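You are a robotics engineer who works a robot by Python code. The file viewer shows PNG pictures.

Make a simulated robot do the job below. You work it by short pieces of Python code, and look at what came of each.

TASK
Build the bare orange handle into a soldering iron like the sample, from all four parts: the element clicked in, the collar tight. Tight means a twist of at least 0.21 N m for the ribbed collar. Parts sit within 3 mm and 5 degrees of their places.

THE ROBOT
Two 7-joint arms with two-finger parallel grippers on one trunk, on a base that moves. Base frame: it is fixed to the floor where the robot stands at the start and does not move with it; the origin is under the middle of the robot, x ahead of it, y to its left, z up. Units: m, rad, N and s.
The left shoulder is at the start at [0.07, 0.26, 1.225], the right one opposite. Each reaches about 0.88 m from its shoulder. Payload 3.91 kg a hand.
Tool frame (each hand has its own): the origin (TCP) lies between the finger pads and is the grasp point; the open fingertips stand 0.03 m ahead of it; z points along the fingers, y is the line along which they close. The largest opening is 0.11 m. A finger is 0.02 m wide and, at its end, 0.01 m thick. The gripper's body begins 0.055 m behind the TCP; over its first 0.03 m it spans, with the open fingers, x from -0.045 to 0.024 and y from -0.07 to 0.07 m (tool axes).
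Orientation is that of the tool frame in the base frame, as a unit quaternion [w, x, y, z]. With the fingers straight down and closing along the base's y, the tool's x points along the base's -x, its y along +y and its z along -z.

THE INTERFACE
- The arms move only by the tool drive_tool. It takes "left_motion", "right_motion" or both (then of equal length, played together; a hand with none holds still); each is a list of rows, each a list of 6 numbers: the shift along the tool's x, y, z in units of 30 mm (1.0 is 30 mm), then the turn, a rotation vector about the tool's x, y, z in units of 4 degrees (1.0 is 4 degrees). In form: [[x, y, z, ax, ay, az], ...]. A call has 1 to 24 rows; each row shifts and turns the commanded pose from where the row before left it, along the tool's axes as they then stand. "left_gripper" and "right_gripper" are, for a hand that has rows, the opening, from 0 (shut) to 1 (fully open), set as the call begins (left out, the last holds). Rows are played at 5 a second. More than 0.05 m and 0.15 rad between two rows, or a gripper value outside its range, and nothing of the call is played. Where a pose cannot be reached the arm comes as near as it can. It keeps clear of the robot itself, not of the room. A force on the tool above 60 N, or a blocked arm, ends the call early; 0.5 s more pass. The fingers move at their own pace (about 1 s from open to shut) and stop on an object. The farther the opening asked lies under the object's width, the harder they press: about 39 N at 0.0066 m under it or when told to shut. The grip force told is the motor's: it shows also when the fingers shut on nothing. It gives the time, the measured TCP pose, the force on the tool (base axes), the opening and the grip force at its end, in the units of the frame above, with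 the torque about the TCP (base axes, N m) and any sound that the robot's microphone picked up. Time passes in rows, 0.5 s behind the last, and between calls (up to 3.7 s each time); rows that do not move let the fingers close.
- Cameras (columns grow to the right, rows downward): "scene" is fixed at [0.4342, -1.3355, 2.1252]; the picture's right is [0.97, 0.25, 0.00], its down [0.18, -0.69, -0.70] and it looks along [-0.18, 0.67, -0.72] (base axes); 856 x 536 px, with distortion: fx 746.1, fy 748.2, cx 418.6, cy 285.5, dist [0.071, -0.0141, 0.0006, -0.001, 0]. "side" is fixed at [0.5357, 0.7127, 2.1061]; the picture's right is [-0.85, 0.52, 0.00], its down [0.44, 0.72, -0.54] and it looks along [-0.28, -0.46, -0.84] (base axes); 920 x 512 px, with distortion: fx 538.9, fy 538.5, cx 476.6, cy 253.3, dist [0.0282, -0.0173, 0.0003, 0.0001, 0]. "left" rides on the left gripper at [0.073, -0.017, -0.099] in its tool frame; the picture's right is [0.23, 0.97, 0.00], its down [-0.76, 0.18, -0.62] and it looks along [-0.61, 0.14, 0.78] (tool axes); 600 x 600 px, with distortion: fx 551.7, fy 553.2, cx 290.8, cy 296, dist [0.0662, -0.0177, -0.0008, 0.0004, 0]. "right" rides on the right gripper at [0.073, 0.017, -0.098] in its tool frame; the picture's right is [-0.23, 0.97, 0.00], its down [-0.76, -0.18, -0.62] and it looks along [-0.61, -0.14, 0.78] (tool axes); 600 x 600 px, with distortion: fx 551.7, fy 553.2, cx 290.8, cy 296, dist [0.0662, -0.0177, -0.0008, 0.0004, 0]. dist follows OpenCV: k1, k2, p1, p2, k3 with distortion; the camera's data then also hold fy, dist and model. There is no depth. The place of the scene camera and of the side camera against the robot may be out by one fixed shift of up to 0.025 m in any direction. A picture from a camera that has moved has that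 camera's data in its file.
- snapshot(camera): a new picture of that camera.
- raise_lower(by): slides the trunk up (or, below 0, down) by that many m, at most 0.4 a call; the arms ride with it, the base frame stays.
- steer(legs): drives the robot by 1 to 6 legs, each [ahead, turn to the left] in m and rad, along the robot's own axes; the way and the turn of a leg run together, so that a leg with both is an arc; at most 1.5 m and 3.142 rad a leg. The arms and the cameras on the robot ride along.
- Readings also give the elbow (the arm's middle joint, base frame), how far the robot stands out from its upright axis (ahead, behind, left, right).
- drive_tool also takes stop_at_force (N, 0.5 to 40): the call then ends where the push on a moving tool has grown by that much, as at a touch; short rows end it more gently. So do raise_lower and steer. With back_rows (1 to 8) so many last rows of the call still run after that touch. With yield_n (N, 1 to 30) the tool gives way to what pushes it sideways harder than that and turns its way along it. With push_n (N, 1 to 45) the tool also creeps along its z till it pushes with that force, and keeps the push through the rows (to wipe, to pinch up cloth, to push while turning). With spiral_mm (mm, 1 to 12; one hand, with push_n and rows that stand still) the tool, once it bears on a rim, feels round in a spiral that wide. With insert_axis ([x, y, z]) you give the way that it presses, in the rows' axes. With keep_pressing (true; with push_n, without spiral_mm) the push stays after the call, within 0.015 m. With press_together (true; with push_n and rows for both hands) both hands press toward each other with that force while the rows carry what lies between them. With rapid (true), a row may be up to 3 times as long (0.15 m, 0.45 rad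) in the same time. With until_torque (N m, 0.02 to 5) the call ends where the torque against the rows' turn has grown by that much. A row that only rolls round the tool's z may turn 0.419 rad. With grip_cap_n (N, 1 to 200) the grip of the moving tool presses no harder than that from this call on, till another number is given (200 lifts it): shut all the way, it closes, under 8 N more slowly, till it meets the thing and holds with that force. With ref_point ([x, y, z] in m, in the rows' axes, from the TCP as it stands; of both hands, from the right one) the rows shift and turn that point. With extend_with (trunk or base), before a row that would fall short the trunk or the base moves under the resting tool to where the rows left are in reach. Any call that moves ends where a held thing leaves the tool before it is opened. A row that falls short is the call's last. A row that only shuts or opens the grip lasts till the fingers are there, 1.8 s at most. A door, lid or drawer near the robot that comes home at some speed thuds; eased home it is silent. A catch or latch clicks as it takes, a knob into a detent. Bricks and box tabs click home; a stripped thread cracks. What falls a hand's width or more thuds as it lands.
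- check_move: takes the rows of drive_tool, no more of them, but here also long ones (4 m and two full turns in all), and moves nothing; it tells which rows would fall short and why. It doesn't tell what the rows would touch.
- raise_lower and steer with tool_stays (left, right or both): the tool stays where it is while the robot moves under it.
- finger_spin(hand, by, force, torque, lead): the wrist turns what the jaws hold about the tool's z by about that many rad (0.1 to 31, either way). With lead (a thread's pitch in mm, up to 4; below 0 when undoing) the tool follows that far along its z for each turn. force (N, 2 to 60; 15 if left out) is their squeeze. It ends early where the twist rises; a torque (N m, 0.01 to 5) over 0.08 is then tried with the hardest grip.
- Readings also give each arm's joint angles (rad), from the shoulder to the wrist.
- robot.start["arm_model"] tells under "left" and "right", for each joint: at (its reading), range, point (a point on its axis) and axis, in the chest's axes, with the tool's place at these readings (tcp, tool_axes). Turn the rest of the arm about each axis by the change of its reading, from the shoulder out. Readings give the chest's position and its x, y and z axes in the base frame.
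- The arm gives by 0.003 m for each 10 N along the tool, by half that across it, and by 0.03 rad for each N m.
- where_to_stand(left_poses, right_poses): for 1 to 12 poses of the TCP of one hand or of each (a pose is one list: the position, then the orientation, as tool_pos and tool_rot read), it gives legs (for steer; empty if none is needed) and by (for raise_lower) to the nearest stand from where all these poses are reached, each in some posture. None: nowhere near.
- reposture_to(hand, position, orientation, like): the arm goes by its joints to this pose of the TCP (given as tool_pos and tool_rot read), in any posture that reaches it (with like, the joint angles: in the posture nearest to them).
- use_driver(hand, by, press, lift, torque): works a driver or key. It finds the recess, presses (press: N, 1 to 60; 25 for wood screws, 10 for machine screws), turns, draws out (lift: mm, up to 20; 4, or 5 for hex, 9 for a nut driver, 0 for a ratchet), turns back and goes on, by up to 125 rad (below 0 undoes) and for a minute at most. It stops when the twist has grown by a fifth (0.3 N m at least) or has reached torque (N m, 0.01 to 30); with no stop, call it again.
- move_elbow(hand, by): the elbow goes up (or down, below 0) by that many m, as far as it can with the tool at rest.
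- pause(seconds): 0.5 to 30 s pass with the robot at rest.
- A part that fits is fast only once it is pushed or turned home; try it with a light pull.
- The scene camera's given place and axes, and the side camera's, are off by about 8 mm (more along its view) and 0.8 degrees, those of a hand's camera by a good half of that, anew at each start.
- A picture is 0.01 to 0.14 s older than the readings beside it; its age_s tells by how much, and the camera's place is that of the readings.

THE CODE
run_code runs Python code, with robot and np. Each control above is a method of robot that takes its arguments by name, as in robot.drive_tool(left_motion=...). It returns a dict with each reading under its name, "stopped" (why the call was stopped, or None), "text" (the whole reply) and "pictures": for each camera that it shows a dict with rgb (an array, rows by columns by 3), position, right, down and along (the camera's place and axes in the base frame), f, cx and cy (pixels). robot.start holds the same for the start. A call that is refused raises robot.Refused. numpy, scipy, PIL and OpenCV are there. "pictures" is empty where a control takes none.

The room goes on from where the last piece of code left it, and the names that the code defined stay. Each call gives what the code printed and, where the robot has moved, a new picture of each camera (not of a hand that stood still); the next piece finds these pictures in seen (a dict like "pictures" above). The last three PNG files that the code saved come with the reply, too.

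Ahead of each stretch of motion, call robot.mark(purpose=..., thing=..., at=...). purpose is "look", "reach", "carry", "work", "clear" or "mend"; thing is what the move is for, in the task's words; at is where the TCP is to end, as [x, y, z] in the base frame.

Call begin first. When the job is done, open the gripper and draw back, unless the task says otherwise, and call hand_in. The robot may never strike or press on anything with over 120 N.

Request:
begin()

```text
The code runs in /workdir/runs/start0.
time_s: 0.0
left_tool_pos: [0.4517, 0.071, 1.2362]
left_tool_rot: [0.0, 0.0, 1.0, 0.0]
left_force: [0.2, 0.2, 0.2]
left_torque: [0.0, -0.03, -0.01]
left_finger_gap: 0.11
left_grip_force: 0.0
left_joint angles: [2.602, 0.105, -2.166, 1.794, -0.874, 0.902, -3.011]
left_elbow: [0.2807, 0.2715, 1.5427]
right_tool_pos: [0.4112, -0.3903, 1.132]
right_tool_rot: [0.0, 0.0, 1.0, 0.0]
right_force: [-0.2, 0.2, 0.1]
right_torque: [-0.02, 0.0, 0.0]
right_finger_gap: 0.1099
right_grip_force: 0.2
right_joint angles: [-0.431, 2.351, 0.513, 2.162, -1.094, 0.527, 2.665]
right_elbow: [0.2116, -0.5183, 1.465]
trunk travel left (down, up): [-0.735, 0.205]
robot x, y, heading: [0.0011, -0.0005, -0.002]
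stands out: [0.499, 0.284, 0.345, 0.601]
chest position: [-0.0003, -0.0013, 1.2239]
chest axes: [[1.0, 0.0, -0.0001], [0.0, 1.0, 0.0002], [0.0001, -0.0002, 1.0]]
at 0 s; pictures: scene, right, left, side
```

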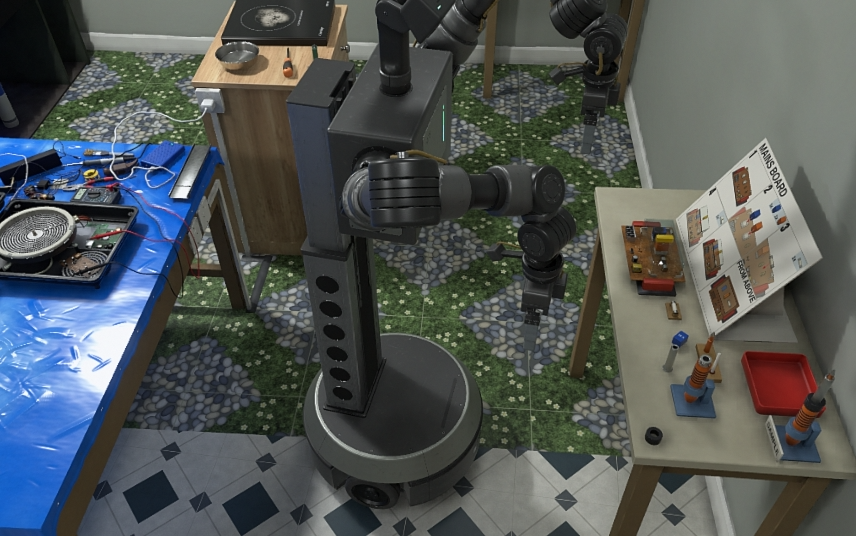

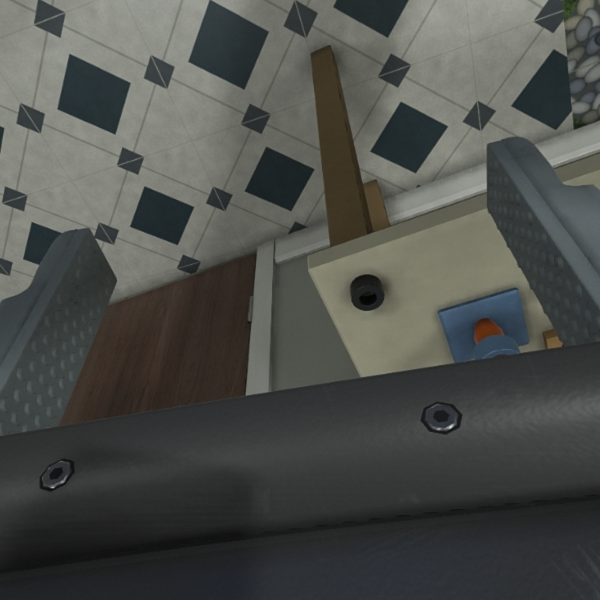

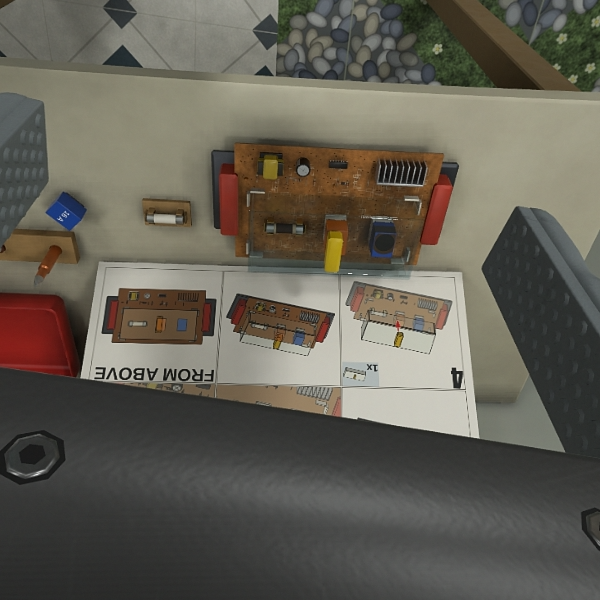

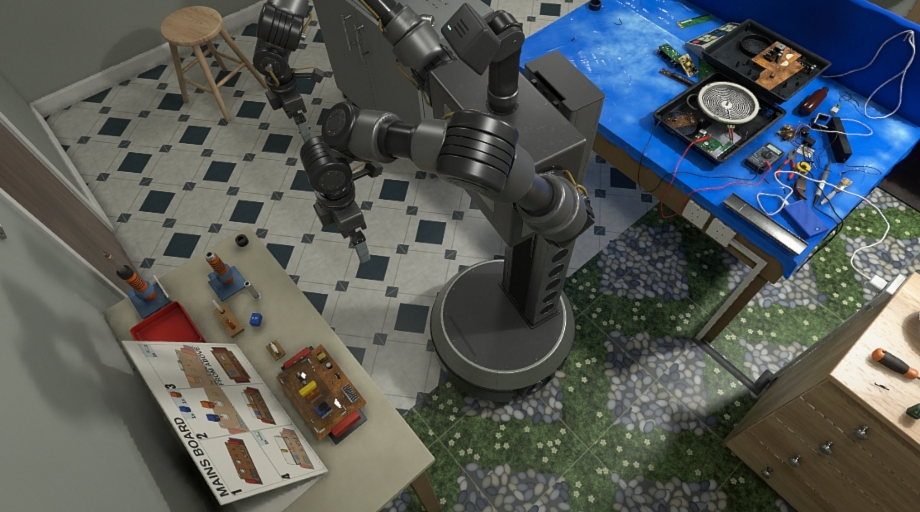

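```python
from PIL import Image
import cv2
S=robot.start
print(S.keys())
print(S['arm_model'])
for k,p in S['pictures'].items():
    print(k,{a:(b if a!='rgb' else b.shape) for a,b in p.items()})
def crop(p,box,s,name):
    im=Image.fromarray(p['rgb']).crop(box); im=im.resize((int(im.width*s),int(im.height*s)),Image.BICUBIC); im.save(name)
crop(S['pictures']['scene'],(630,290,850,480),5,'a.png')
crop(S['pictures']['side'],(90,220,310,380),5,'b.png')
crop(S['pictures']['left'],(0,160,220,340),4,'c.png')
```

```text
dict_keys(['stopped', 'text', 'time_s', 'left_tool_pos', 'left_tool_rot', 'left_force', 'left_torque', 'left_finger_gap', 'left_grip_force', 'left_joint angles', 'left_elbow', 'right_tool_pos', 'right_tool_rot', 'right_force', 'right_torque', 'right_finger_gap', 'right_grip_force', 'right_joint angles', 'right_elbow', 'trunk travel left (down, up)', 'robot x, y, heading', 'stands out', 'chest position', 'chest axes', 'pictures', 'arm_model'])
{'left': {'at': [2.60281, 0.10402, -2.1656, 1.7942, -0.87389, 0.90286, -3.00999], 'range': [[-1.15192, 2.96706], [-0.40143, 2.56563], [-2.56563, 2.56563], [0.03491, 2.51327], [-1.46608, 1.46608], [-2.00713, 2.00713], [-3.00197, 3.00197]], 'point': [[0.0698, 0.188, 0.0001], [0.0698, 0.2603, 0.0], [0.1278, 0.2721, 0.097], [0.2792, 0.2741, 0.3165], [0.3908, 0.0799, 0.2486], [0.4512, 0.0719, 0.2006], [0.4512, 0.0719, 0.1456]], 'axis': [[0.0, -1.0, 0.0002], [-0.8584, 0.0001, 0.513], [-0.5103, -0.104, -0.8537], [0.6811, 0.5573, -0.4749], [-0.6139, 0.0811, -0.7852], [0.1311, 0.9914, -0.0001], [-0.0002, 0.0002, 1.0]], 'slides': [False, False, False, False, False, False, False], 'tcp': [0.4512, 0.0718, 0.0106], 'tool_axes': [[-1.0, -0.0001, -0.0002], [-0.0001, 1.0, -0.0002], [0.0002, -0.0002, -1.0]]}, 'right': {'at': [-0.43127, 2.35166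, 0.51313, 2.16316, -1.09362, 0.52796, 2.66547], 'range': [[-1.15192, 2.96706], [-0.40143, 2.56563], [-2.56563, 2.56563], [0.03491, 2.51327], [-1.46608, 1.46608], [-2.00713, 2.00713], [-3.00197, 3.00197]], 'point': [[0.0698, -0.1876, 0.0001], [0.0698, -0.26, 0.0001], [0.1032, -0.3406, 0.0727], [0.2102, -0.518, 0.2407], [0.3763, -0.3717, 0.1643], [0.4111, -0.3896, 0.0973], [0.4111, -0.3896, 0.0423]], 'axis': [[0.0, -1.0, 0.0002], [-0.9085, 0.0001, 0.4179], [0.2942, -0.7102, 0.6396], [-0.1873, 0.6134, 0.7672], [0.7674, -0.3962, 0.5041], [0.4587, 0.8886, 0.0001], [0.0004, -0.0001, -1.0]], 'slides': [False, False, False, False, False, False, False], 'tcp': [0.4111, -0.3897, -0.0927], 'tool_axes': [[-1.0, 0.0004, -0.0004], [0.0004, 1.0, -0.0001], [0.0004, -0.0001, -1.0]]}}
scene {'position': array([ 0.4342, -1.3355,  2.1252]), 'right': array([0.9677, 0.2521, 0.    ]), 'down': array([ 0.1807, -0.6936, -0.6974]), 'along': array([-0.1758,  0.6749, -0.7167]), 'f': 746.1, 'cx': 418.6, 'cy': 285.5, 'fy': 748.2, 'dist': array([ 0.071 , -0.0141,  0.0006, -0.001 ,  0.    ]), 'model': 'radial', 'age_s': 0.025, 'rgb': (536, 856, 3)}
right {'position': array([ 0.337 , -0.3728,  1.2309]), 'right': array([ 2.264e-01,  9.741e-01, -3.000e-04]), 'down': array([ 0.7626, -0.177 ,  0.6223]), 'along': array([ 0.6061, -0.141 , -0.7828]), 'f': 551.7, 'cx': 290.8, 'cy': 296.0, 'fy': 553.2, 'dist': array([ 0.0662, -0.0177, -0.0008,  0.0004,  0.    ]), 'model': 'radial', 'age_s': 0.024, 'rgb': (600, 600, 3)}
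left {'position': array([0.3783, 0.0527, 1.3333]), 'right': array([-0.2272,  0.9738, -0.0017]), 'down': array([0.7615, 0.1787, 0.6231]), 'along': array([ 0.607 ,  0.1403, -0.7822]), 'f': 551.7, 'cx': 290.8, 'cy': 296.0, 'fy': 553.2, 'dist': array([ 0.0662, -0.0177, -0.0008,  0.0004,  0.    ]), 'model': 'radial', 'age_s': 0.042, 'rgb': (600, 600, 3)}
side {'position': array([0.5357, 0.7127, 2.1061]), 'right': array([-0.8536,  0.5208,  0.    ]), 'down': array([ 0.4377,  0.7174, -0.5419]), 'along': array([-0.2823, -0.4626, -0.8404]), 'f': 538.9, 'cx': 476.6, 'cy': 253.3, 'fy': 538.5, 'dist': array([ 0.0282, -0.0173,  0.0003,  0.0001,  0.    ]), 'model': 'radial', 'age_s': 0.032, 'rgb': (512, 920, 3)}
at 0 s; pictures: a.png, b.png, c.png
```

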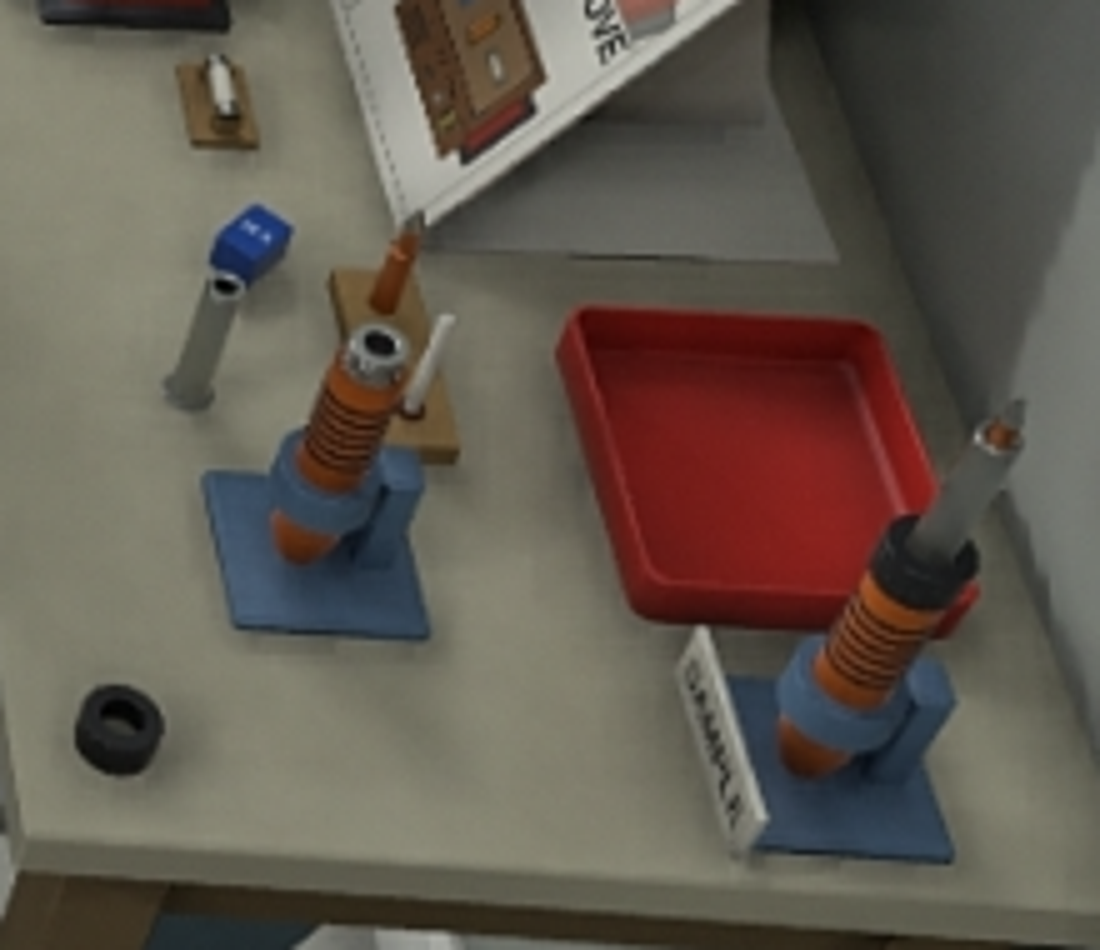

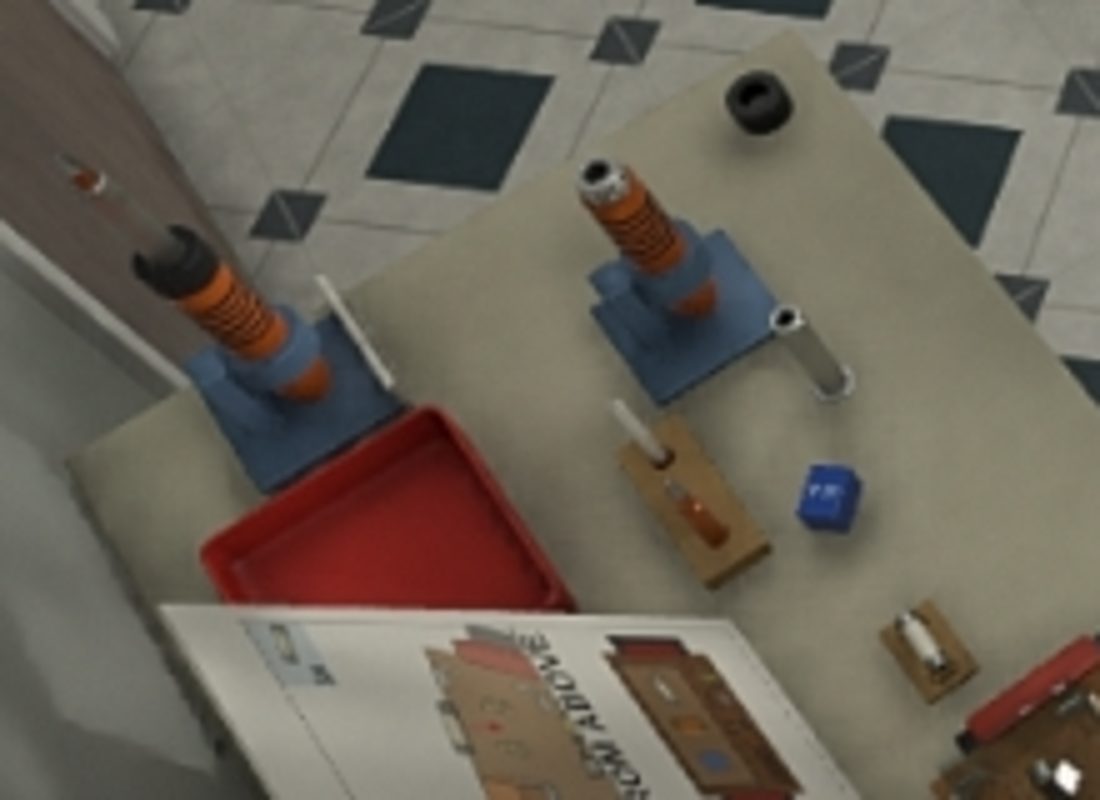

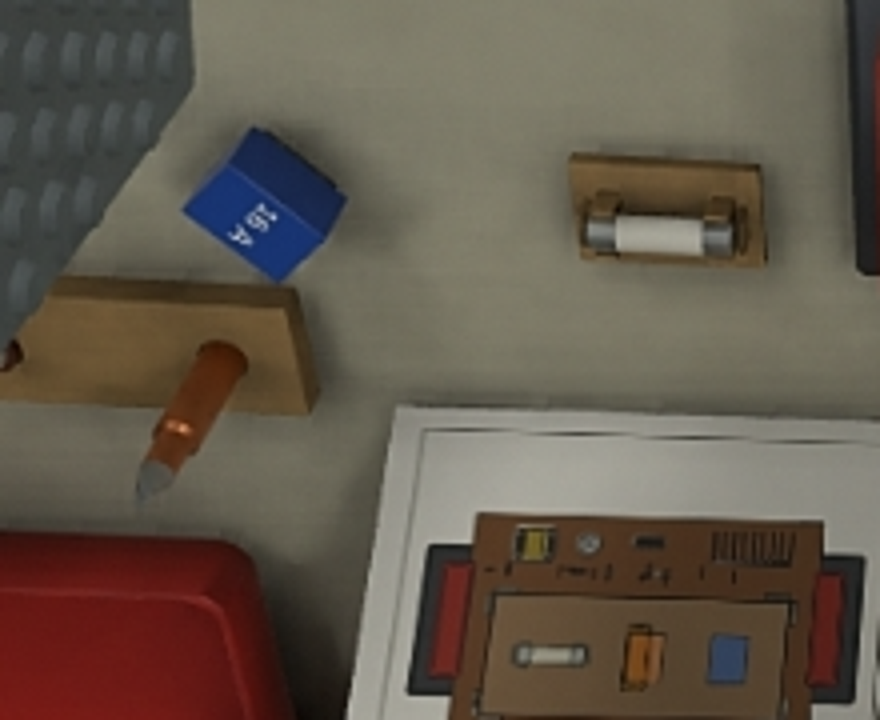

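```python
from scipy.spatial.transform import Rotation as Rot
def Kof(p): return np.array([[p['f'],0,p['cx']],[0,p['fy'],p['cy']],[0,0,1.]])
def Rof(p): 
    M=np.array([p['right'],p['down'],p['along']]).T
    U,_,V=np.linalg.svd(M); return U@V
def ray(p,uv):
    x=cv2.undistortPoints(np.array([[uv]],float),Kof(p),np.array(p['dist'],float))[0,0]
    d=Rof(p)@np.array([x[0],x[1],1.]); return np.array(p['position'],float),d/np.linalg.norm(d)
def proj(p,X):
    X=np.atleast_2d(np.array(X,float)); c=(X-p['position'])@Rof(p)
    uv,_=cv2.projectPoints(c,np.zeros(3),np.zeros(3),Kof(p),np.array(p['dist'],float)); return uv[:,0,:].squeeze()
def tri(obs):
    A=np.zeros((3,3));b=np.zeros(3);rs=[ray(p,uv) for p,uv in obs]
    for o,d in rs:
        M=np.eye(3)-np.outer(d,d);A+=M;b+=M@o
    X=np.linalg.solve(A,b)
    return X,[round(float(np.linalg.norm(np.cross(X-o,d)))*1000,1) for o,d in rs]
def onz(p,uv,z):
    o,d=ray(p,uv); return o+d*(z-o[2])/d[2]
np.set_printoptions(precision=4,suppress=True,linewidth=150)
P0=S['pictures']; sc=P0['scene']; sd=P0['side']
A=lambda x,y:(630+x/5-.5,290+y/5-.5)
B=lambda x,y:(90+x/5-.5,220+y/5-.5)
C=lambda x,y:(0+x/4-.5,160+y/4-.5)
pts={'handle top':(A(377,343),B(598,172)),'sleeve top':(A(227,286),B(786,318)),'sleeve bot':(A(190,392),B(832,382)),
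'collar top':(A(122,712),B(756,95)),'el top':(A(446,319),B(618,405)),'el bot':(A(412,410),B(663,458)),'tip top':(A(420,213),B(668,481)),'tip bot':(A(384,305),B(716,535)),
'sample top':(A(1021,400),B(58,157)),'table corner':(A(22,843),B(790,28)),'base corner':(A(205,475),B(787,318)),'base c2':(A(232,625),B(722,231)),'sample sleeve top':(A(998,438),B(90,180)),'sample collar top':(A(932,547),B(168,255))}
for k,(a,b) in pts.items(): print(k,*tri([(sc,a),(sd,b)]))
print('tip top',tri([(sc,A(420,213)),(sd,B(668,481)),(P0['left'],C(140,503))]))
print('collar',tri([(sc,A(122,712)),(sd,B(756,95)),(P0['right'],(367,296))]))
print('corner',tri([(sc,A(22,843)),(sd,B(790,28)),(P0['right'],(309,268))]))
crop(P0['right'],(290,230,590,400),3.5,'a.png')
crop(sc,(660,320,730,400),12,'b.png')
crop(sc,(780,360,850,450),11,'c.png')
```

```text
handle top [ 0.7381 -0.2794  0.9484] [10.2, 10.2]
sleeve top [ 0.6948 -0.1993  0.8771] [11.6, 11.6]
sleeve bot [ 0.6955 -0.2002  0.8056] [12.0, 12.0]
collar top [ 0.6687 -0.3906  0.8245] [12.4, 12.4]
el top [ 0.7839 -0.1947  0.8769] [11.4, 11.4]
el bot [ 0.7855 -0.1956  0.8162] [12.2, 12.2]
tip top [ 0.7744 -0.1376  0.8784] [10.8, 10.8]
tip bot [ 0.7752 -0.1372  0.8156] [11.7, 11.7]
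sample top [ 0.9313 -0.3361  1.0453] [8.8, 8.8]
table corner [ 0.6376 -0.4466  0.8015] [11.6, 11.6]
base corner [ 0.7023 -0.2487  0.81  ] [11.6, 11.6]
base c2 [ 0.7151 -0.3238  0.8084] [11.5, 11.5]
sample sleeve top [ 0.9303 -0.3365  1.0235] [10.1, 10.1]
sample collar top [ 0.9314 -0.3355  0.9562] [10.7, 10.7]
tip top (array([ 0.7761, -0.1321,  0.8775]), [10.3, 13.1, 7.2])
collar (array([ 0.6687, -0.3842,  0.8243]), [13.8, 12.9, 7.9])
corner (array([ 0.6386, -0.4373,  0.8015]), [13.6, 14.1, 11.8])
at 0 s; pictures: a.png, b.png, c.png
```

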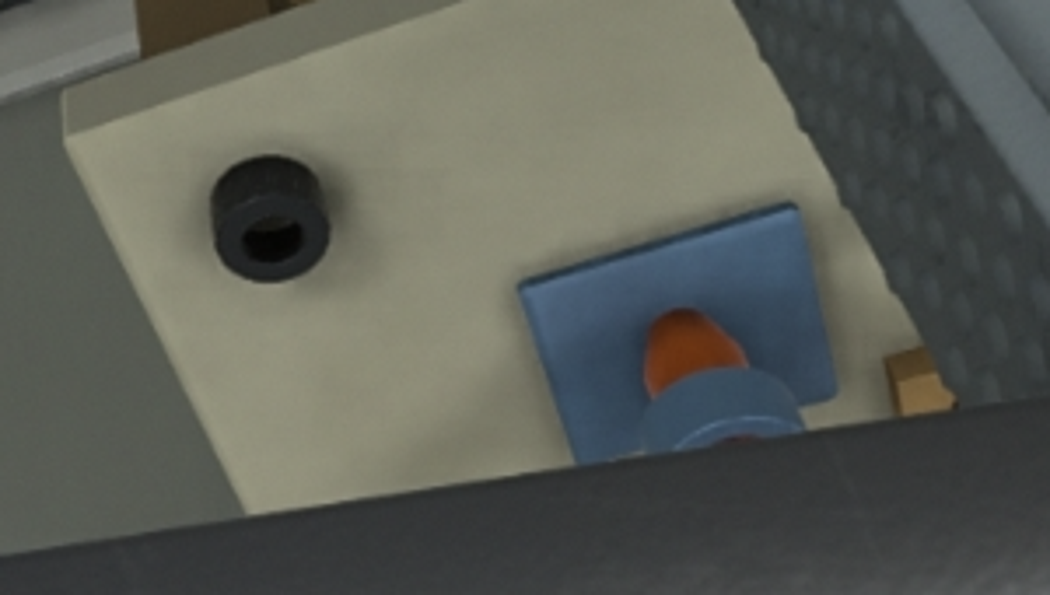

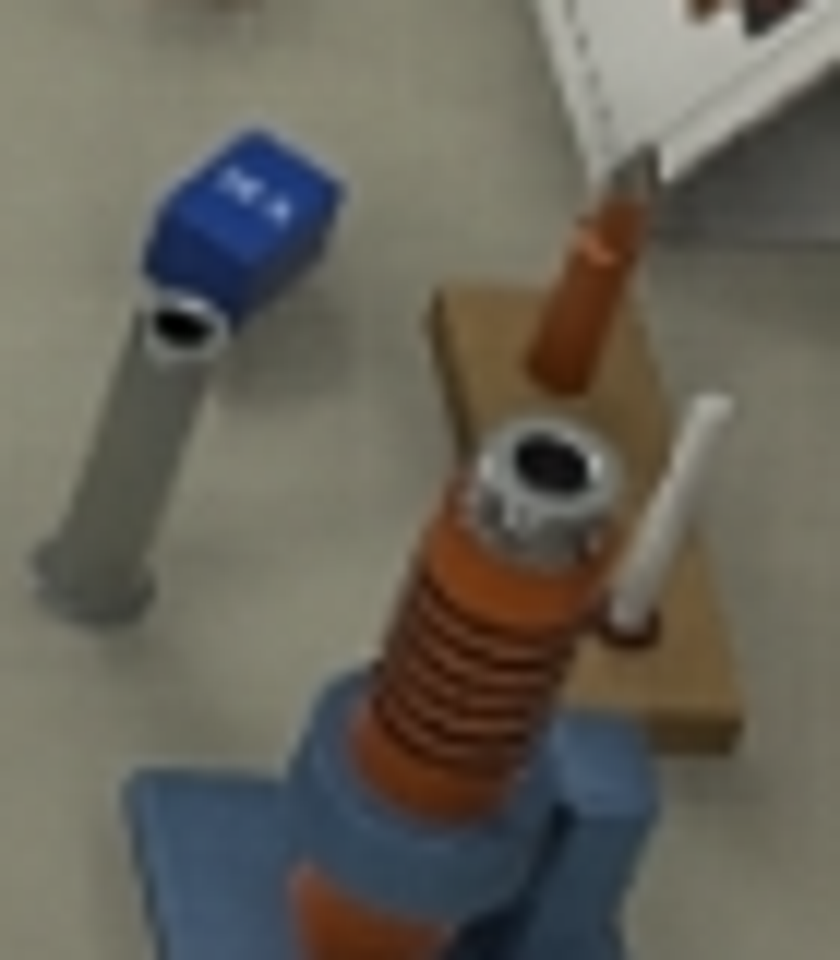

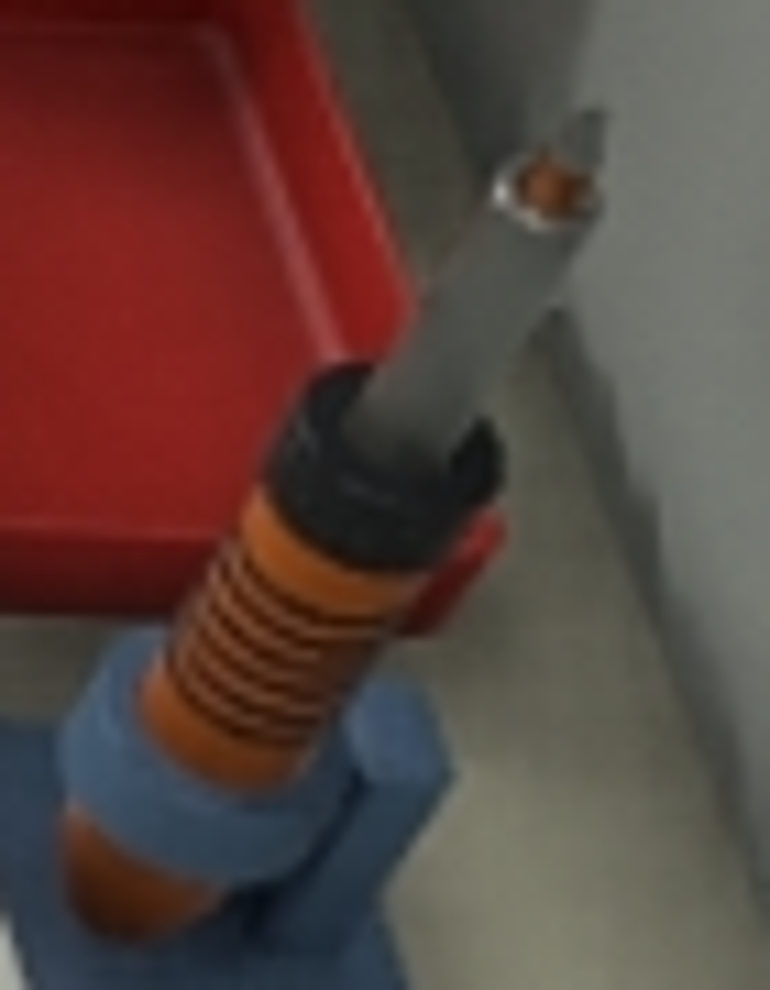

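```python
from scipy.optimize import least_squares
AM=S['arm_model']
def fk(h,q,full=False):
    m=AM[h]; R=np.eye(3); t=np.zeros(3); pts=[]
    for i in range(7):
        p=np.array(m['point'][i]);a=np.array(m['axis'][i]);a=a/np.linalg.norm(a)
        pts.append(R@p+t)
        Ri=Rot.from_rotvec(a*(q[i]-m['at'][i])).as_matrix()
        t=R@(p-Ri@p)+t; R=R@Ri
    T=R@np.array(m['tcp'])+t; Rt=R@np.array(m['tool_axes']).T
    return (T,Rt,pts) if full else (T,Rt)
Rdown=np.diag([-1.,1,-1])
def Rz(d): return Rot.from_euler('z',d,degrees=True).as_matrix()
def Ry(d): return Rot.from_euler('y',d,degrees=True).as_matrix()
def ori(yaw,tilt=0): return Rz(yaw)@Rdown@Ry(tilt)
print('up in tool',ori(0,30).T@[0,0,1])
def quat(R): q=Rot.from_matrix(R).as_quat(); return [q[3],q[0],q[1],q[2]]
def mat(q): return Rot.from_quat([q[1],q[2],q[3],q[0]]).as_matrix()
def ik(h,T,R,q0,w=0.004):
    rg=np.array(AM[h]['range']); mid=rg.mean(1); half=(rg[:,1]-rg[:,0])/2
    def f(q):
        t,r=fk(h,q); return np.r_[(t-T)*3,Rot.from_matrix(r@R.T).as_rotvec(),w*((q-mid)/half)**3,0.002*(q-q0)]
    s=least_squares(f,np.clip(q0,rg[:,0]+1e-3,rg[:,1]-1e-3),bounds=(rg[:,0],rg[:,1]),max_nfev=60)
    return s.x,np.linalg.norm(s.fun[:6])
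for k,(a,b) in {'card near top':((822,259),(122,341)),'card far top':((765,138),(220,505)),'card near bot':((711,336),(236,344)),'table far front':((595,188),(434,458))}.items(): print(k,*tri([(sc,a),(sd,b)]))
H=np.array([0.738,-0.275,0.945])
def tochest(T,R,b):
    Rb=Rz(np.degrees(b[2])); return Rb.T@(np.array(T)-[b[0],b[1],1.224+b[3]]),Rb.T@R
for b in [(0.22,0,0,0),(0.22,-0.025,-0.22,0)]:
    print(b); q=np.array(AM['right']['at'])
    L=[('el',[0.785,-0.19,0.87],ori(20)),('over',[0.738,-0.275,1.10],ori(20)),('tip',[0.775,-0.135,0.86],ori(20)),('slv',[0.695,-0.195,0.87],ori(80)),('over',[0.738,-0.275,1.13],ori(80)),('col',[0.66,-0.385,0.83],ori(180,30))]
    for y in [180,240,270,300,270,240,200,160,120,90,60,30]:
        R=ori(y,30); L.append((f't{y}',H-R[:,2]*0.02,R))
    for n,T,R in L:
        q,e=ik('right',*tochest(T,R,b),q); print(n,q.round(2),round(e,4),fk('right',q,True)[2][3].round(2))
crop(sc,(470,160,600,390),4,'a.png');crop(sd,(240,0,400,280),3.5,'b.png');crop(sc,(540,0,640,170),5,'c.png')
```

```text
up in tool [ 0.5    0.    -0.866]
card near top [ 0.9332 -0.0618  1.0636] [9.3, 9.3]
card far top [0.8511 0.3522 1.063 ] [6.2, 6.2]
card near bot [ 0.7853 -0.0873  0.8118] [13.1, 13.1]
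table far front [0.4844 0.4205 0.792 ] [10.7, 10.7]
(0.22, 0, 0, 0)
el [-1.15  2.57  0.73  1.91 -0.73  0.11  2.48] 0.3576 [ 0.38 -0.45  0.11]
over [-0.94  2.57  1.02  1.83 -1.27  0.46  2.4 ] 0.0001 [ 0.35 -0.44  0.18]
tip [-1.15  2.57  0.77  1.98 -0.71  0.07  2.54] 0.4622 [ 0.38 -0.45  0.11]
slv [-1.15  2.57  0.71  2.11 -0.74 -0.    1.55] 0.2637 [ 0.38 -0.45  0.11]
over [-0.91  2.57  1.08  1.79 -1.36  0.51  1.31] 0.0002 [ 0.34 -0.44  0.19]
col [-1.15  2.45 -0.    2.21  0.08 -0.69 -0.74] 0.0837 [ 0.35 -0.5   0.09]
t180 [-1.08  2.56  0.68  2.25 -0.8  -0.54 -0.11] 0.0001 [ 0.37 -0.45  0.13]
t240 [-1.02  2.32  0.53  2.02 -0.34  0.08 -1.54] 0.0 [ 0.31 -0.53  0.12]
t270 [-1.06  2.4   0.52  1.81 -0.35  0.48 -2.02] 0.0 [ 0.34 -0.5   0.12]
t300 [-1.12  2.56  0.51  1.61 -0.45  0.81 -2.52] 0.0 [ 0.37 -0.45  0.12]
t270 [-1.07  2.39  0.54  1.81 -0.37  0.48 -2.03] 0.0 [ 0.33 -0.51  0.11]
t240 [-1.02  2.32  0.52  2.02 -0.33  0.08 -1.54] 0.0 [ 0.31 -0.53  0.12]
t200 [-1.05  2.41  0.61  2.22 -0.55 -0.43 -0.7 ] 0.0 [ 0.34 -0.5   0.12]
t160 [-1.15  2.57  0.87  2.23 -1.12 -0.48  0.33] 0.0683 [ 0.38 -0.45  0.12]
t120 [-1.15  2.57  0.97  2.13 -1.36 -0.2   0.94] 0.2426 [ 0.38 -0.44  0.12]
t90 [-1.15  2.57  1.    2.02 -1.43  0.04  1.33] 0.3255 [ 0.38 -0.44  0.12]
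t60 [-1.15  2.57  0.98  1.9  -1.43  0.27  1.72] 0.3584 [ 0.38 -0.44  0.12]
t30 [-1.15  2.57  0.92  1.78 -1.35  0.49  2.13] 0.3355 [ 0.38 -0.45  0.12]
(0.22, -0.025, -0.22, 0)
el [-1.15  2.57  0.88  1.99 -0.71  0.09  2.37] 0.6723 [ 0.38 -0.45  0.12]
over [-1.15  2.57  1.4   1.86 -1.35  0.32  2.32] 0.2821 [ 0.38 -0.44  0.13]
tip [-1.15  2.57  0.9   2.06 -0.69  0.06  2.43] 0.7738 [ 0.38 -0.45  0.12]
slv [-1.15  2.57  0.86  2.13 -0.74  0.03  1.41] 0.5482 [ 0.38 -0.45  0.12]
over [-1.15  2.57  1.48  1.84 -1.43  0.35  1.26] 0.2864 [ 0.38 -0.44  0.13]
col [-1.15  2.57  0.32  2.15 -0.17 -0.54 -0.68] 0.2086 [ 0.38 -0.46  0.1 ]
t180 [-1.15  2.57  0.92  2.14 -0.75 -0.39 -0.39] 0.2173 [ 0.38 -0.45  0.12]
t240 [-1.15  2.57  0.77  1.91 -0.38  0.14 -1.51] 0.0889 [ 0.38 -0.45  0.11]
t270 [-1.15  2.57  0.78  1.78 -0.43  0.47 -2.02] 0.1629 [ 0.38 -0.45  0.11]
t300 [-1.15  2.57  0.84  1.74 -0.62  0.66 -2.55] 0.2936 [ 0.38 -0.45  0.12]
t270 [-1.15  2.57  0.78  1.78 -0.43  0.47 -2.02] 0.1629 [ 0.38 -0.45  0.11]
t240 [-1.15  2.57  0.77  1.91 -0.38  0.14 -1.51] 0.0889 [ 0.38 -0.45  0.11]
t200 [-1.15  2.57  0.85  2.09 -0.58 -0.3  -0.79] 0.1353 [ 0.38 -0.45  0.12]
t160 [-1.15  2.57  0.98  2.16 -0.93 -0.4  -0.01] 0.3186 [ 0.38 -0.44  0.12]
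t120 [-1.15  2.57  1.08  2.12 -1.21 -0.22  0.69] 0.5174 [ 0.38 -0.44  0.12]
t90 [-1.15  2.57  1.12  2.06 -1.33 -0.02  1.17] 0.6247 [ 0.38 -0.44  0.12]
t60 [-1.15  2.57  1.12  1.99 -1.35  0.2   1.64] 0.675 [ 0.38 -0.44  0.12]
t30 [-1.15  2.57  1.08  1.91 -1.28  0.42  2.13] 0.6586 [ 0.38 -0.44  0.12]
at 0 s; pictures: a.png, b.png, c.png
```

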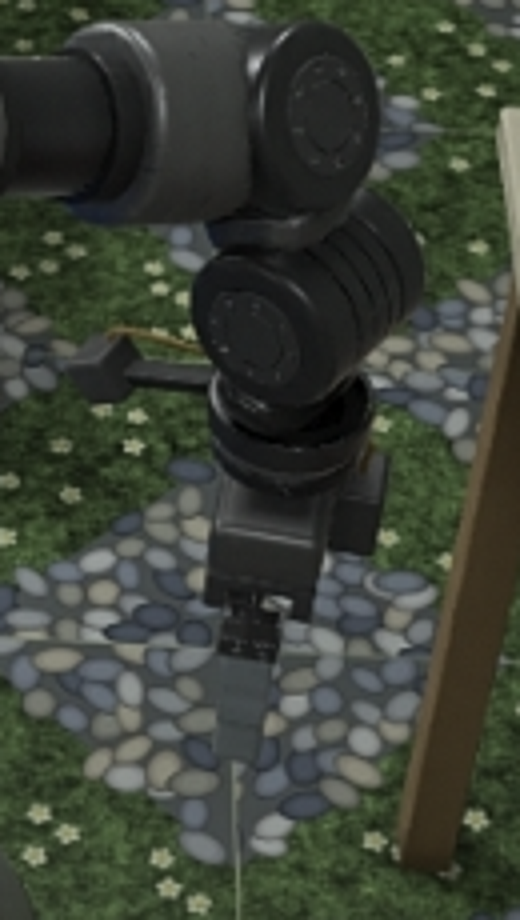

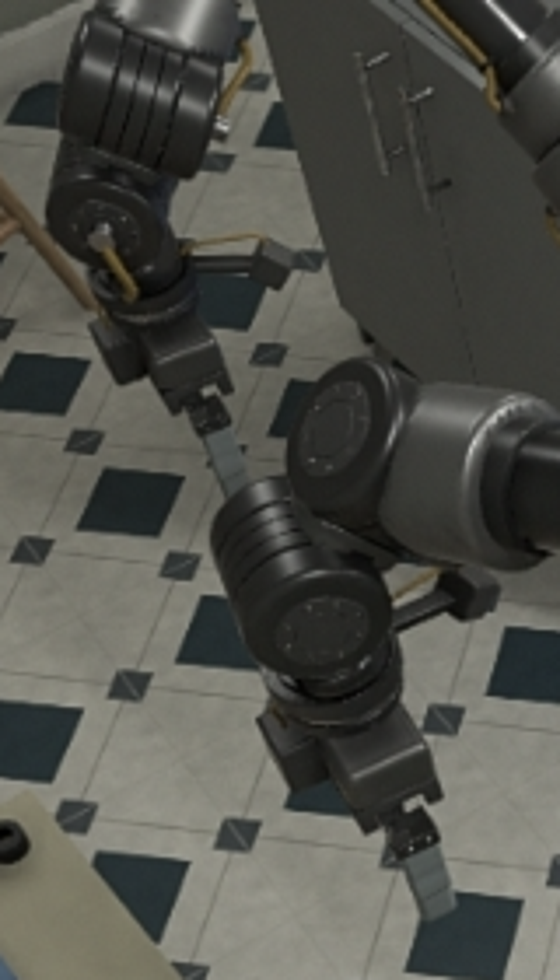

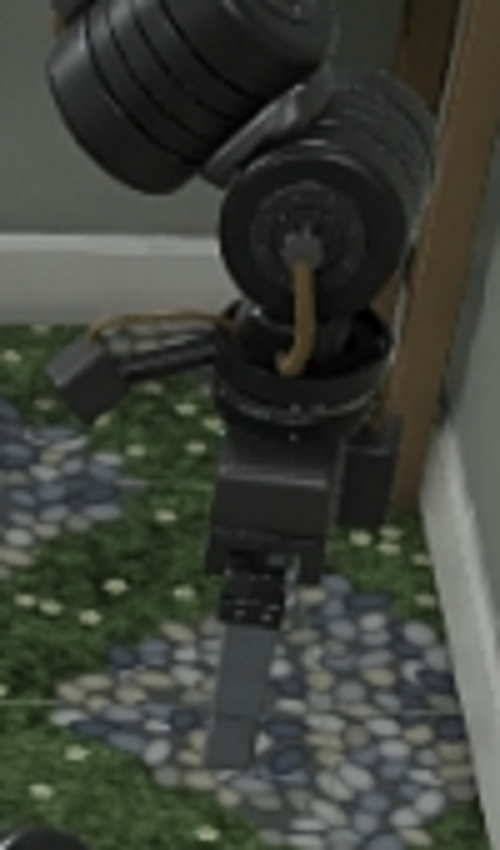

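```python
L=[('el',[0.785,-0.19,0.87],ori(20)),('over',[0.738,-0.275,1.10],ori(20)),('tip',[0.775,-0.135,0.86],ori(20)),('slv',[0.695,-0.195,0.87],ori(80)),('over',[0.738,-0.275,1.13],ori(80)),('col',[0.66,-0.385,0.83],ori(180,30)),('over',[0.73,-0.275,1.09],ori(240,30))]
for y in [270,240,200,160,120,90]:
    R=ori(y,30); L.append((f't{y}',H-R[:,2]*0.02,R))
rg=np.array(AM['right']['range'])
for bx in [0.18,0.24]:
  for th in [0.15,0,-0.15]:
    for dz in [-0.08,-0.16,-0.24]:
        b=(bx,bx*th/2,th,dz); q=np.array(AM['right']['at']); ms=[];es=[]
        for n,T,R in L:
            q,e=ik('right',*tochest(T,R,b),q); m=np.minimum(q-rg[:,0],rg[:,1]-q); ms.append(f'{m.min():.2f}/{m.argmin()+1}');es.append(e)
        print(b,round(max(es),3),' '.join(ms))
print(robot.where_to_stand(right_poses=[list(T)+quat(R) for n,T,R in L[:12]])['text'])
```

```text
(0.18, 0.0135, 0.15, -0.08) 0.181 0.00/1 0.02/2 0.00/1 0.00/2 0.00/2 0.24/4 0.39/2 0.34/2 0.45/2 0.28/4 0.07/2 0.00/5 0.00/2
(0.18, 0.0135, 0.15, -0.16) 0.192 0.00/1 0.00/2 0.00/1 0.03/2 0.00/5 0.14/4 0.32/2 0.33/2 0.44/2 0.30/4 0.08/2 0.00/2 0.00/5
(0.18, 0.0135, 0.15, -0.24) 0.256 0.00/5 0.00/5 0.00/5 0.03/2 0.00/5 0.11/4 0.19/2 0.27/2 0.39/2 0.31/2 0.06/2 0.00/5 0.00/5
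(0.18, 0.0, 0, -0.08) 0.402 0.00/1 0.00/5 0.00/1 0.00/1 0.00/2 0.06/1 0.21/2 0.14/2 0.23/2 0.16/2 0.00/2 0.00/5 0.00/5
(0.18, 0.0, 0, -0.16) 0.363 0.00/1 0.00/2 0.00/1 0.00/1 0.00/5 0.22/4 0.16/2 0.14/2 0.24/2 0.17/2 0.00/2 0.00/5 0.00/5
(0.18, 0.0, 0, -0.24) 0.41 0.00/1 0.00/5 0.00/1 0.00/5 0.00/5 0.20/4 0.06/2 0.09/2 0.21/2 0.15/2 0.00/2 0.00/5 0.00/5
(0.18, -0.0135, -0.15, -0.08) 0.625 0.00/1 0.00/5 0.00/1 0.00/1 0.00/5 0.00/1 0.00/2 0.00/1 0.03/2 0.00/2 0.00/1 0.00/1 0.00/1
(0.18, -0.0135, -0.15, -0.16) 0.565 0.00/1 0.00/5 0.00/1 0.00/1 0.00/5 0.11/1 0.00/2 0.00/1 0.05/2 0.00/2 0.00/1 0.00/5 0.00/5
(0.18, -0.0135, -0.15, -0.24) 0.575 0.00/1 0.00/5 0.00/1 0.00/1 0.00/5 0.19/2 0.00/2 0.00/2 0.03/2 0.00/2 0.00/5 0.00/5 0.00/2
(0.24, 0.018, 0.15, -0.08) 0.115 0.00/1 0.11/2 0.00/1 0.04/2 0.07/2 0.08/4 0.33/4 0.46/2 0.29/4 0.07/4 0.02/4 0.00/5 0.00/5
(0.24, 0.018, 0.15, -0.16) 0.138 0.00/2 0.00/2 0.00/1 0.08/2 0.00/2 0.00/4 0.29/2 0.41/2 0.31/4 0.09/4 0.04/4 0.00/5 0.00/2
(0.24, 0.018, 0.15, -0.24) 0.198 0.00/2 0.00/5 0.00/5 0.09/2 0.00/5 0.00/4 0.18/2 0.34/2 0.40/4 0.18/4 0.08/2 0.00/5 0.00/5
(0.24, 0.0, 0, -0.08) 0.334 0.00/1 0.00/2 0.00/1 0.00/1 0.00/5 0.09/1 0.30/2 0.24/2 0.32/2 0.18/4 0.00/2 0.00/5 0.00/5
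(0.24, 0.0, 0, -0.16) 0.309 0.00/1 0.00/5 0.00/1 0.00/1 0.00/2 0.03/4 0.26/2 0.25/2 0.33/2 0.20/4 0.00/2 0.00/5 0.00/5
(0.24, 0.0, 0, -0.24) 0.35 0.00/2 0.00/5 0.00/2 0.00/2 0.00/5 0.00/4 0.16/2 0.21/2 0.31/2 0.21/2 0.00/2 0.00/5 0.00/5
(0.24, -0.018, -0.15, -0.08) 0.555 0.00/1 0.00/2 0.00/1 0.00/1 0.00/5 0.00/1 0.10/2 0.03/2 0.11/2 0.01/2 0.00/1 0.00/1 0.00/5
(0.24, -0.018, -0.15, -0.16) 0.493 0.00/1 0.00/5 0.00/1 0.00/1 0.00/5 0.12/4 0.08/2 0.04/2 0.12/2 0.03/2 0.00/5 0.00/5 0.00/5
(0.24, -0.018, -0.15, -0.24) 0.514 0.00/1 0.00/5 0.00/1 0.00/1 0.00/5 0.09/4 0.00/2 0.02/2 0.11/2 0.03/2 0.00/5 0.00/5 0.00/5
legs: [[0.225, 0.0]]
by: 0.0
at 0 s; pictures: scene, side
```

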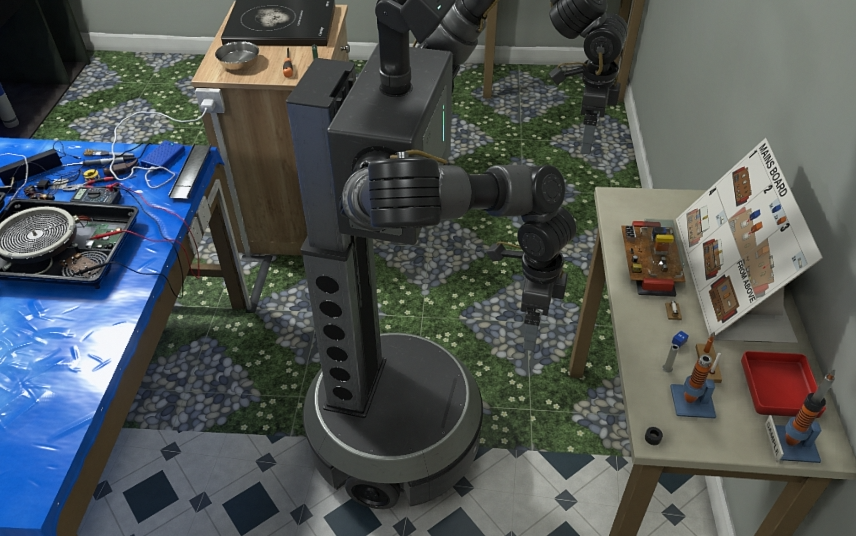

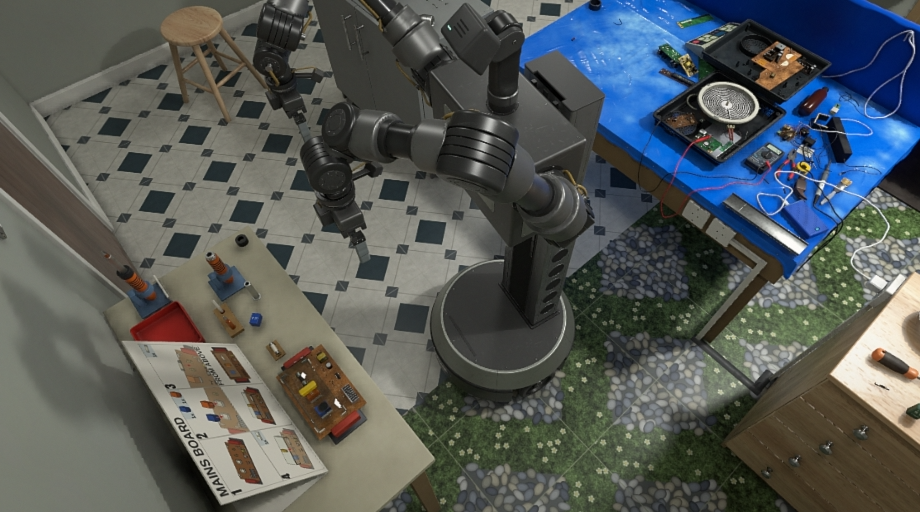

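```python
rng=np.random.default_rng(0)
b=(0.225,0,0,0)
sols=[]
for i in range(30):
    q,e=ik('right',*tochest([0.76,-0.22,0.98],ori(20),b),rng.uniform(rg[:,0],rg[:,1]),w=0.02)
    for k in range(3): q,e=ik('right',*tochest([0.76,-0.22,0.98],ori(20),b),q,w=0.02)
    if e<0.005 and not any(np.abs(q-s).max()<0.3 for s in sols): sols.append(q); print(q.round(2),fk('right',q,True)[2][3].round(2))
for s in sols:
  for b in [(0.225,0,0,0),(0.225,-0.02,-0.2,0),(0.225,0,0,0.1),(0.225,0,0,-0.1)]:
    q=s.copy(); ms=[];es=[]
    for n,T,R in L:
        q,e=ik('right',*tochest(T,R,b),q); m=np.minimum(q-rg[:,0],rg[:,1]-q); ms.append(f'{m.min():.2f}/{m.argmin()+1}');es.append(e)
    print(b,round(max(es),3),' '.join(ms))
  print()
```

```text
[ 1.92  0.46 -2.1   1.76 -1.15  0.24  2.5 ] [ 0.41 -0.4   0.11]
(0.225, 0, 0, 0) 0.0 0.35/5 0.24/5 0.35/5 0.38/5 0.25/5 0.33/4 0.40/5 0.50/5 0.50/4 0.29/4 0.24/5 0.19/3 0.14/3
(0.225, -0.02, -0.2, 0) 0.0 0.33/5 0.29/5 0.29/2 0.39/5 0.32/5 0.45/4 0.50/5 0.58/5 0.57/5 0.45/5 0.29/5 0.21/5 0.17/5
(0.225, 0, 0, 0.1) 0.0 0.39/5 0.27/5 0.38/5 0.40/5 0.27/5 0.56/3 0.46/4 0.61/5 0.63/4 0.43/4 0.23/5 0.19/5 0.17/3
(0.225, 0, 0, -0.1) 0.0 0.32/5 0.21/5 0.35/5 0.37/5 0.22/5 0.14/4 0.33/5 0.43/5 0.44/5 0.23/4 0.22/4 0.22/3 0.13/3
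at 0 s; pictures: none, as the robot has not moved
```

```python
def arc(s,th): return (s*np.sin(th)/th, s*(1-np.cos(th))/th, th)
for s_,th in [(0.2,-0.6),(0.24,-0.5),(0.28,-0.5),(0.2,-0.7),(0.24,-0.7),(0.2,-0.85)]:
    b=arc(s_,th)+(0,); q=np.array(AM['left']['at']); ms=[];es=[]
    LL=[('el',[0.785,-0.19,0.87],ori(20)),('over',[0.738,-0.275,1.10],ori(20)),('tip',[0.775,-0.135,0.86],ori(20)),('slv',[0.695,-0.195,0.87],ori(80)),('over',[0.738,-0.275,1.13],ori(80)),('col',[0.66,-0.385,0.83],ori(150,30)),('over',[0.73,-0.275,1.09],ori(200,30))]
    for y in [240,210,180,140,100,70,40,10]:
        R=ori(y,30); LL.append((f't{y}',H-R[:,2]*0.02,R))
    out=[]
    for n,T,R in LL:
        q,e=ik('left',*tochest(T,R,b),q); m=np.minimum(q-rg[:,0],rg[:,1]-q); ms.append(f'{m.min():.2f}/{m.argmin()+1}');es.append(e); out.append((n,q.round(2),(Rz(np.degrees(th))@fk('left',q,True)[2][3]+[b[0],b[1],1.224]).round(2)))
    print((s_,th),np.round(b,2),round(max(es),3),' '.join(ms))
    if (s_,th)==(0.24,-0.7):
        for o in out: print('    ',*o)
```

```text
(0.2, -0.6) [ 0.19 -0.06 -0.6   0.  ] 0.0 0.33/3 0.36/3 0.38/3 0.36/5 0.31/5 0.31/5 0.18/5 0.08/3 0.21/5 0.28/5 0.42/5 0.60/5 0.59/5 0.57/5 0.21/3
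(0.24, -0.5) [ 0.23 -0.06 -0.5   0.  ] 0.016 0.36/3 0.40/5 0.39/3 0.37/5 0.34/5 0.15/2 0.17/2 0.00/2 0.07/2 0.22/2 0.41/5 0.60/5 0.61/5 0.59/5 0.28/3
(0.28, -0.5) [ 0.27 -0.07 -0.5   0.  ] 0.0 0.38/3 0.40/5 0.41/3 0.37/5 0.36/5 0.09/2 0.15/2 0.00/2 0.05/2 0.17/2 0.38/5 0.47/4 0.60/5 0.58/5 0.35/7
(0.2, -0.7) [ 0.18 -0.07 -0.7   0.  ] 0.0 0.34/3 0.34/5 0.39/7 0.35/5 0.29/5 0.31/5 0.19/5 0.11/3 0.19/3 0.26/3 0.39/5 0.50/4 0.57/5 0.53/5 0.21/7
(0.24, -0.7) [ 0.22 -0.08 -0.7   0.  ] 0.0 0.36/3 0.34/5 0.40/5 0.35/5 0.30/5 0.27/5 0.21/5 0.16/3 0.21/3 0.25/3 0.31/4 0.36/4 0.54/4 0.52/5 0.27/7
     el [ 1.73  0.59 -2.2   1.81 -1.02  0.01 -2.48] [0.81 0.01 1.26]
     over [ 2.22  0.36 -2.14  1.8  -1.13  0.51 -2.28] [ 0.74 -0.04  1.43]
     tip [ 1.69  0.74 -2.15  1.95 -1.07 -0.1  -2.51] [0.82 0.06 1.24]
     slv [ 1.67  0.52 -2.08  2.06 -1.12 -0.14 -1.13] [ 0.81 -0.02  1.24]
     over [ 2.27  0.36 -2.12  1.77 -1.17  0.58 -1.26] [ 0.73 -0.03  1.44]
     col [ 1.53 -0.04 -2.12  1.66 -1.2  -0.58  0.35] [ 0.7  -0.2   1.19]
     over [ 2.28  0.02 -2.26  1.93 -1.25  0.28  1.13] [ 0.66 -0.13  1.46]
     t240 [ 1.94 -0.11 -2.41  1.53 -1.27  0.47  1.59] [ 0.68 -0.2   1.34]
     t210 [ 1.99 -0.06 -2.36  1.8  -1.23  0.15  1.34] [ 0.68 -0.19  1.36]
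     t180 [ 2.    0.04 -2.31  2.03 -1.2  -0.18  1.01] [ 0.71 -0.16  1.36]
     t140 [ 1.91  0.38 -2.17  2.2  -1.1  -0.52  0.19] [ 0.78 -0.06  1.33]
     t100 [ 1.69  0.76 -1.87  2.15 -0.92 -0.36 -0.98] [0.82 0.07 1.25]
     t70 [ 1.61  0.82 -1.75  1.98 -0.9   0.01 -1.65] [0.82 0.09 1.23]
     t40 [ 1.67  0.72 -1.84  1.74 -0.94  0.37 -2.21] [0.82 0.05 1.25]
     t10 [ 1.81  0.5  -2.14  1.52 -0.92  0.72 -2.73] [ 0.8  -0.02  1.29]
(0.2, -0.85) [ 0.18 -0.08 -0.85  0.  ] 0.0 0.35/3 0.26/5 0.36/5 0.32/5 0.23/5 0.29/5 0.18/5 0.10/3 0.14/3 0.18/3 0.27/4 0.36/4 0.54/5 0.47/5 0.17/7
at 0 s; pictures: none, as the robot has not moved
```

```python
robot.mark(purpose='reach',thing='element',at=[0.626,-0.291,1.236])
r=robot.steer(legs=[[0.24,-0.65]]); print(r['text'])
last=r
```

```text
time_s: 2.3
left_tool_pos: [0.6214, -0.288, 1.2353]
left_tool_rot: [0.0, 0.319, 0.948, 0.0]
left_force: [-0.3, 0.4, -0.2]
left_torque: [-0.02, -0.02, 0.04]
left_finger_gap: 0.11
left_grip_force: 0.1
left_joint angles: [2.602, 0.105, -2.166, 1.794, -0.874, 0.902, -3.009]
left_elbow: [0.6069, -0.0237, 1.5395]
right_tool_pos: [0.3104, -0.6314, 1.131]
right_tool_rot: [0.001, 0.319, 0.948, -0.001]
right_force: [-0.7, -0.5, 0.5]
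right_torque: [-0.05, 0.01, -0.02]
right_finger_gap: 0.1099
right_grip_force: 0.1
right_joint angles: [-0.431, 2.351, 0.511, 2.162, -1.093, 0.527, 2.663]
right_elbow: [0.0752, -0.615, 1.4647]
trunk travel left (down, up): [-0.735, 0.205]
robot x, y, heading: [0.2181, -0.0754, -0.645]
stands out: [0.497, 0.284, 0.346, 0.6]
chest position: [0.2196, -0.0729, 1.2244]
chest axes: [[0.7961, -0.6052, 0.001], [0.6052, 0.7961, -0.0005], [-0.0005, 0.001, 1.0]]
at 2 s; pictures: scene, right, left, side
```

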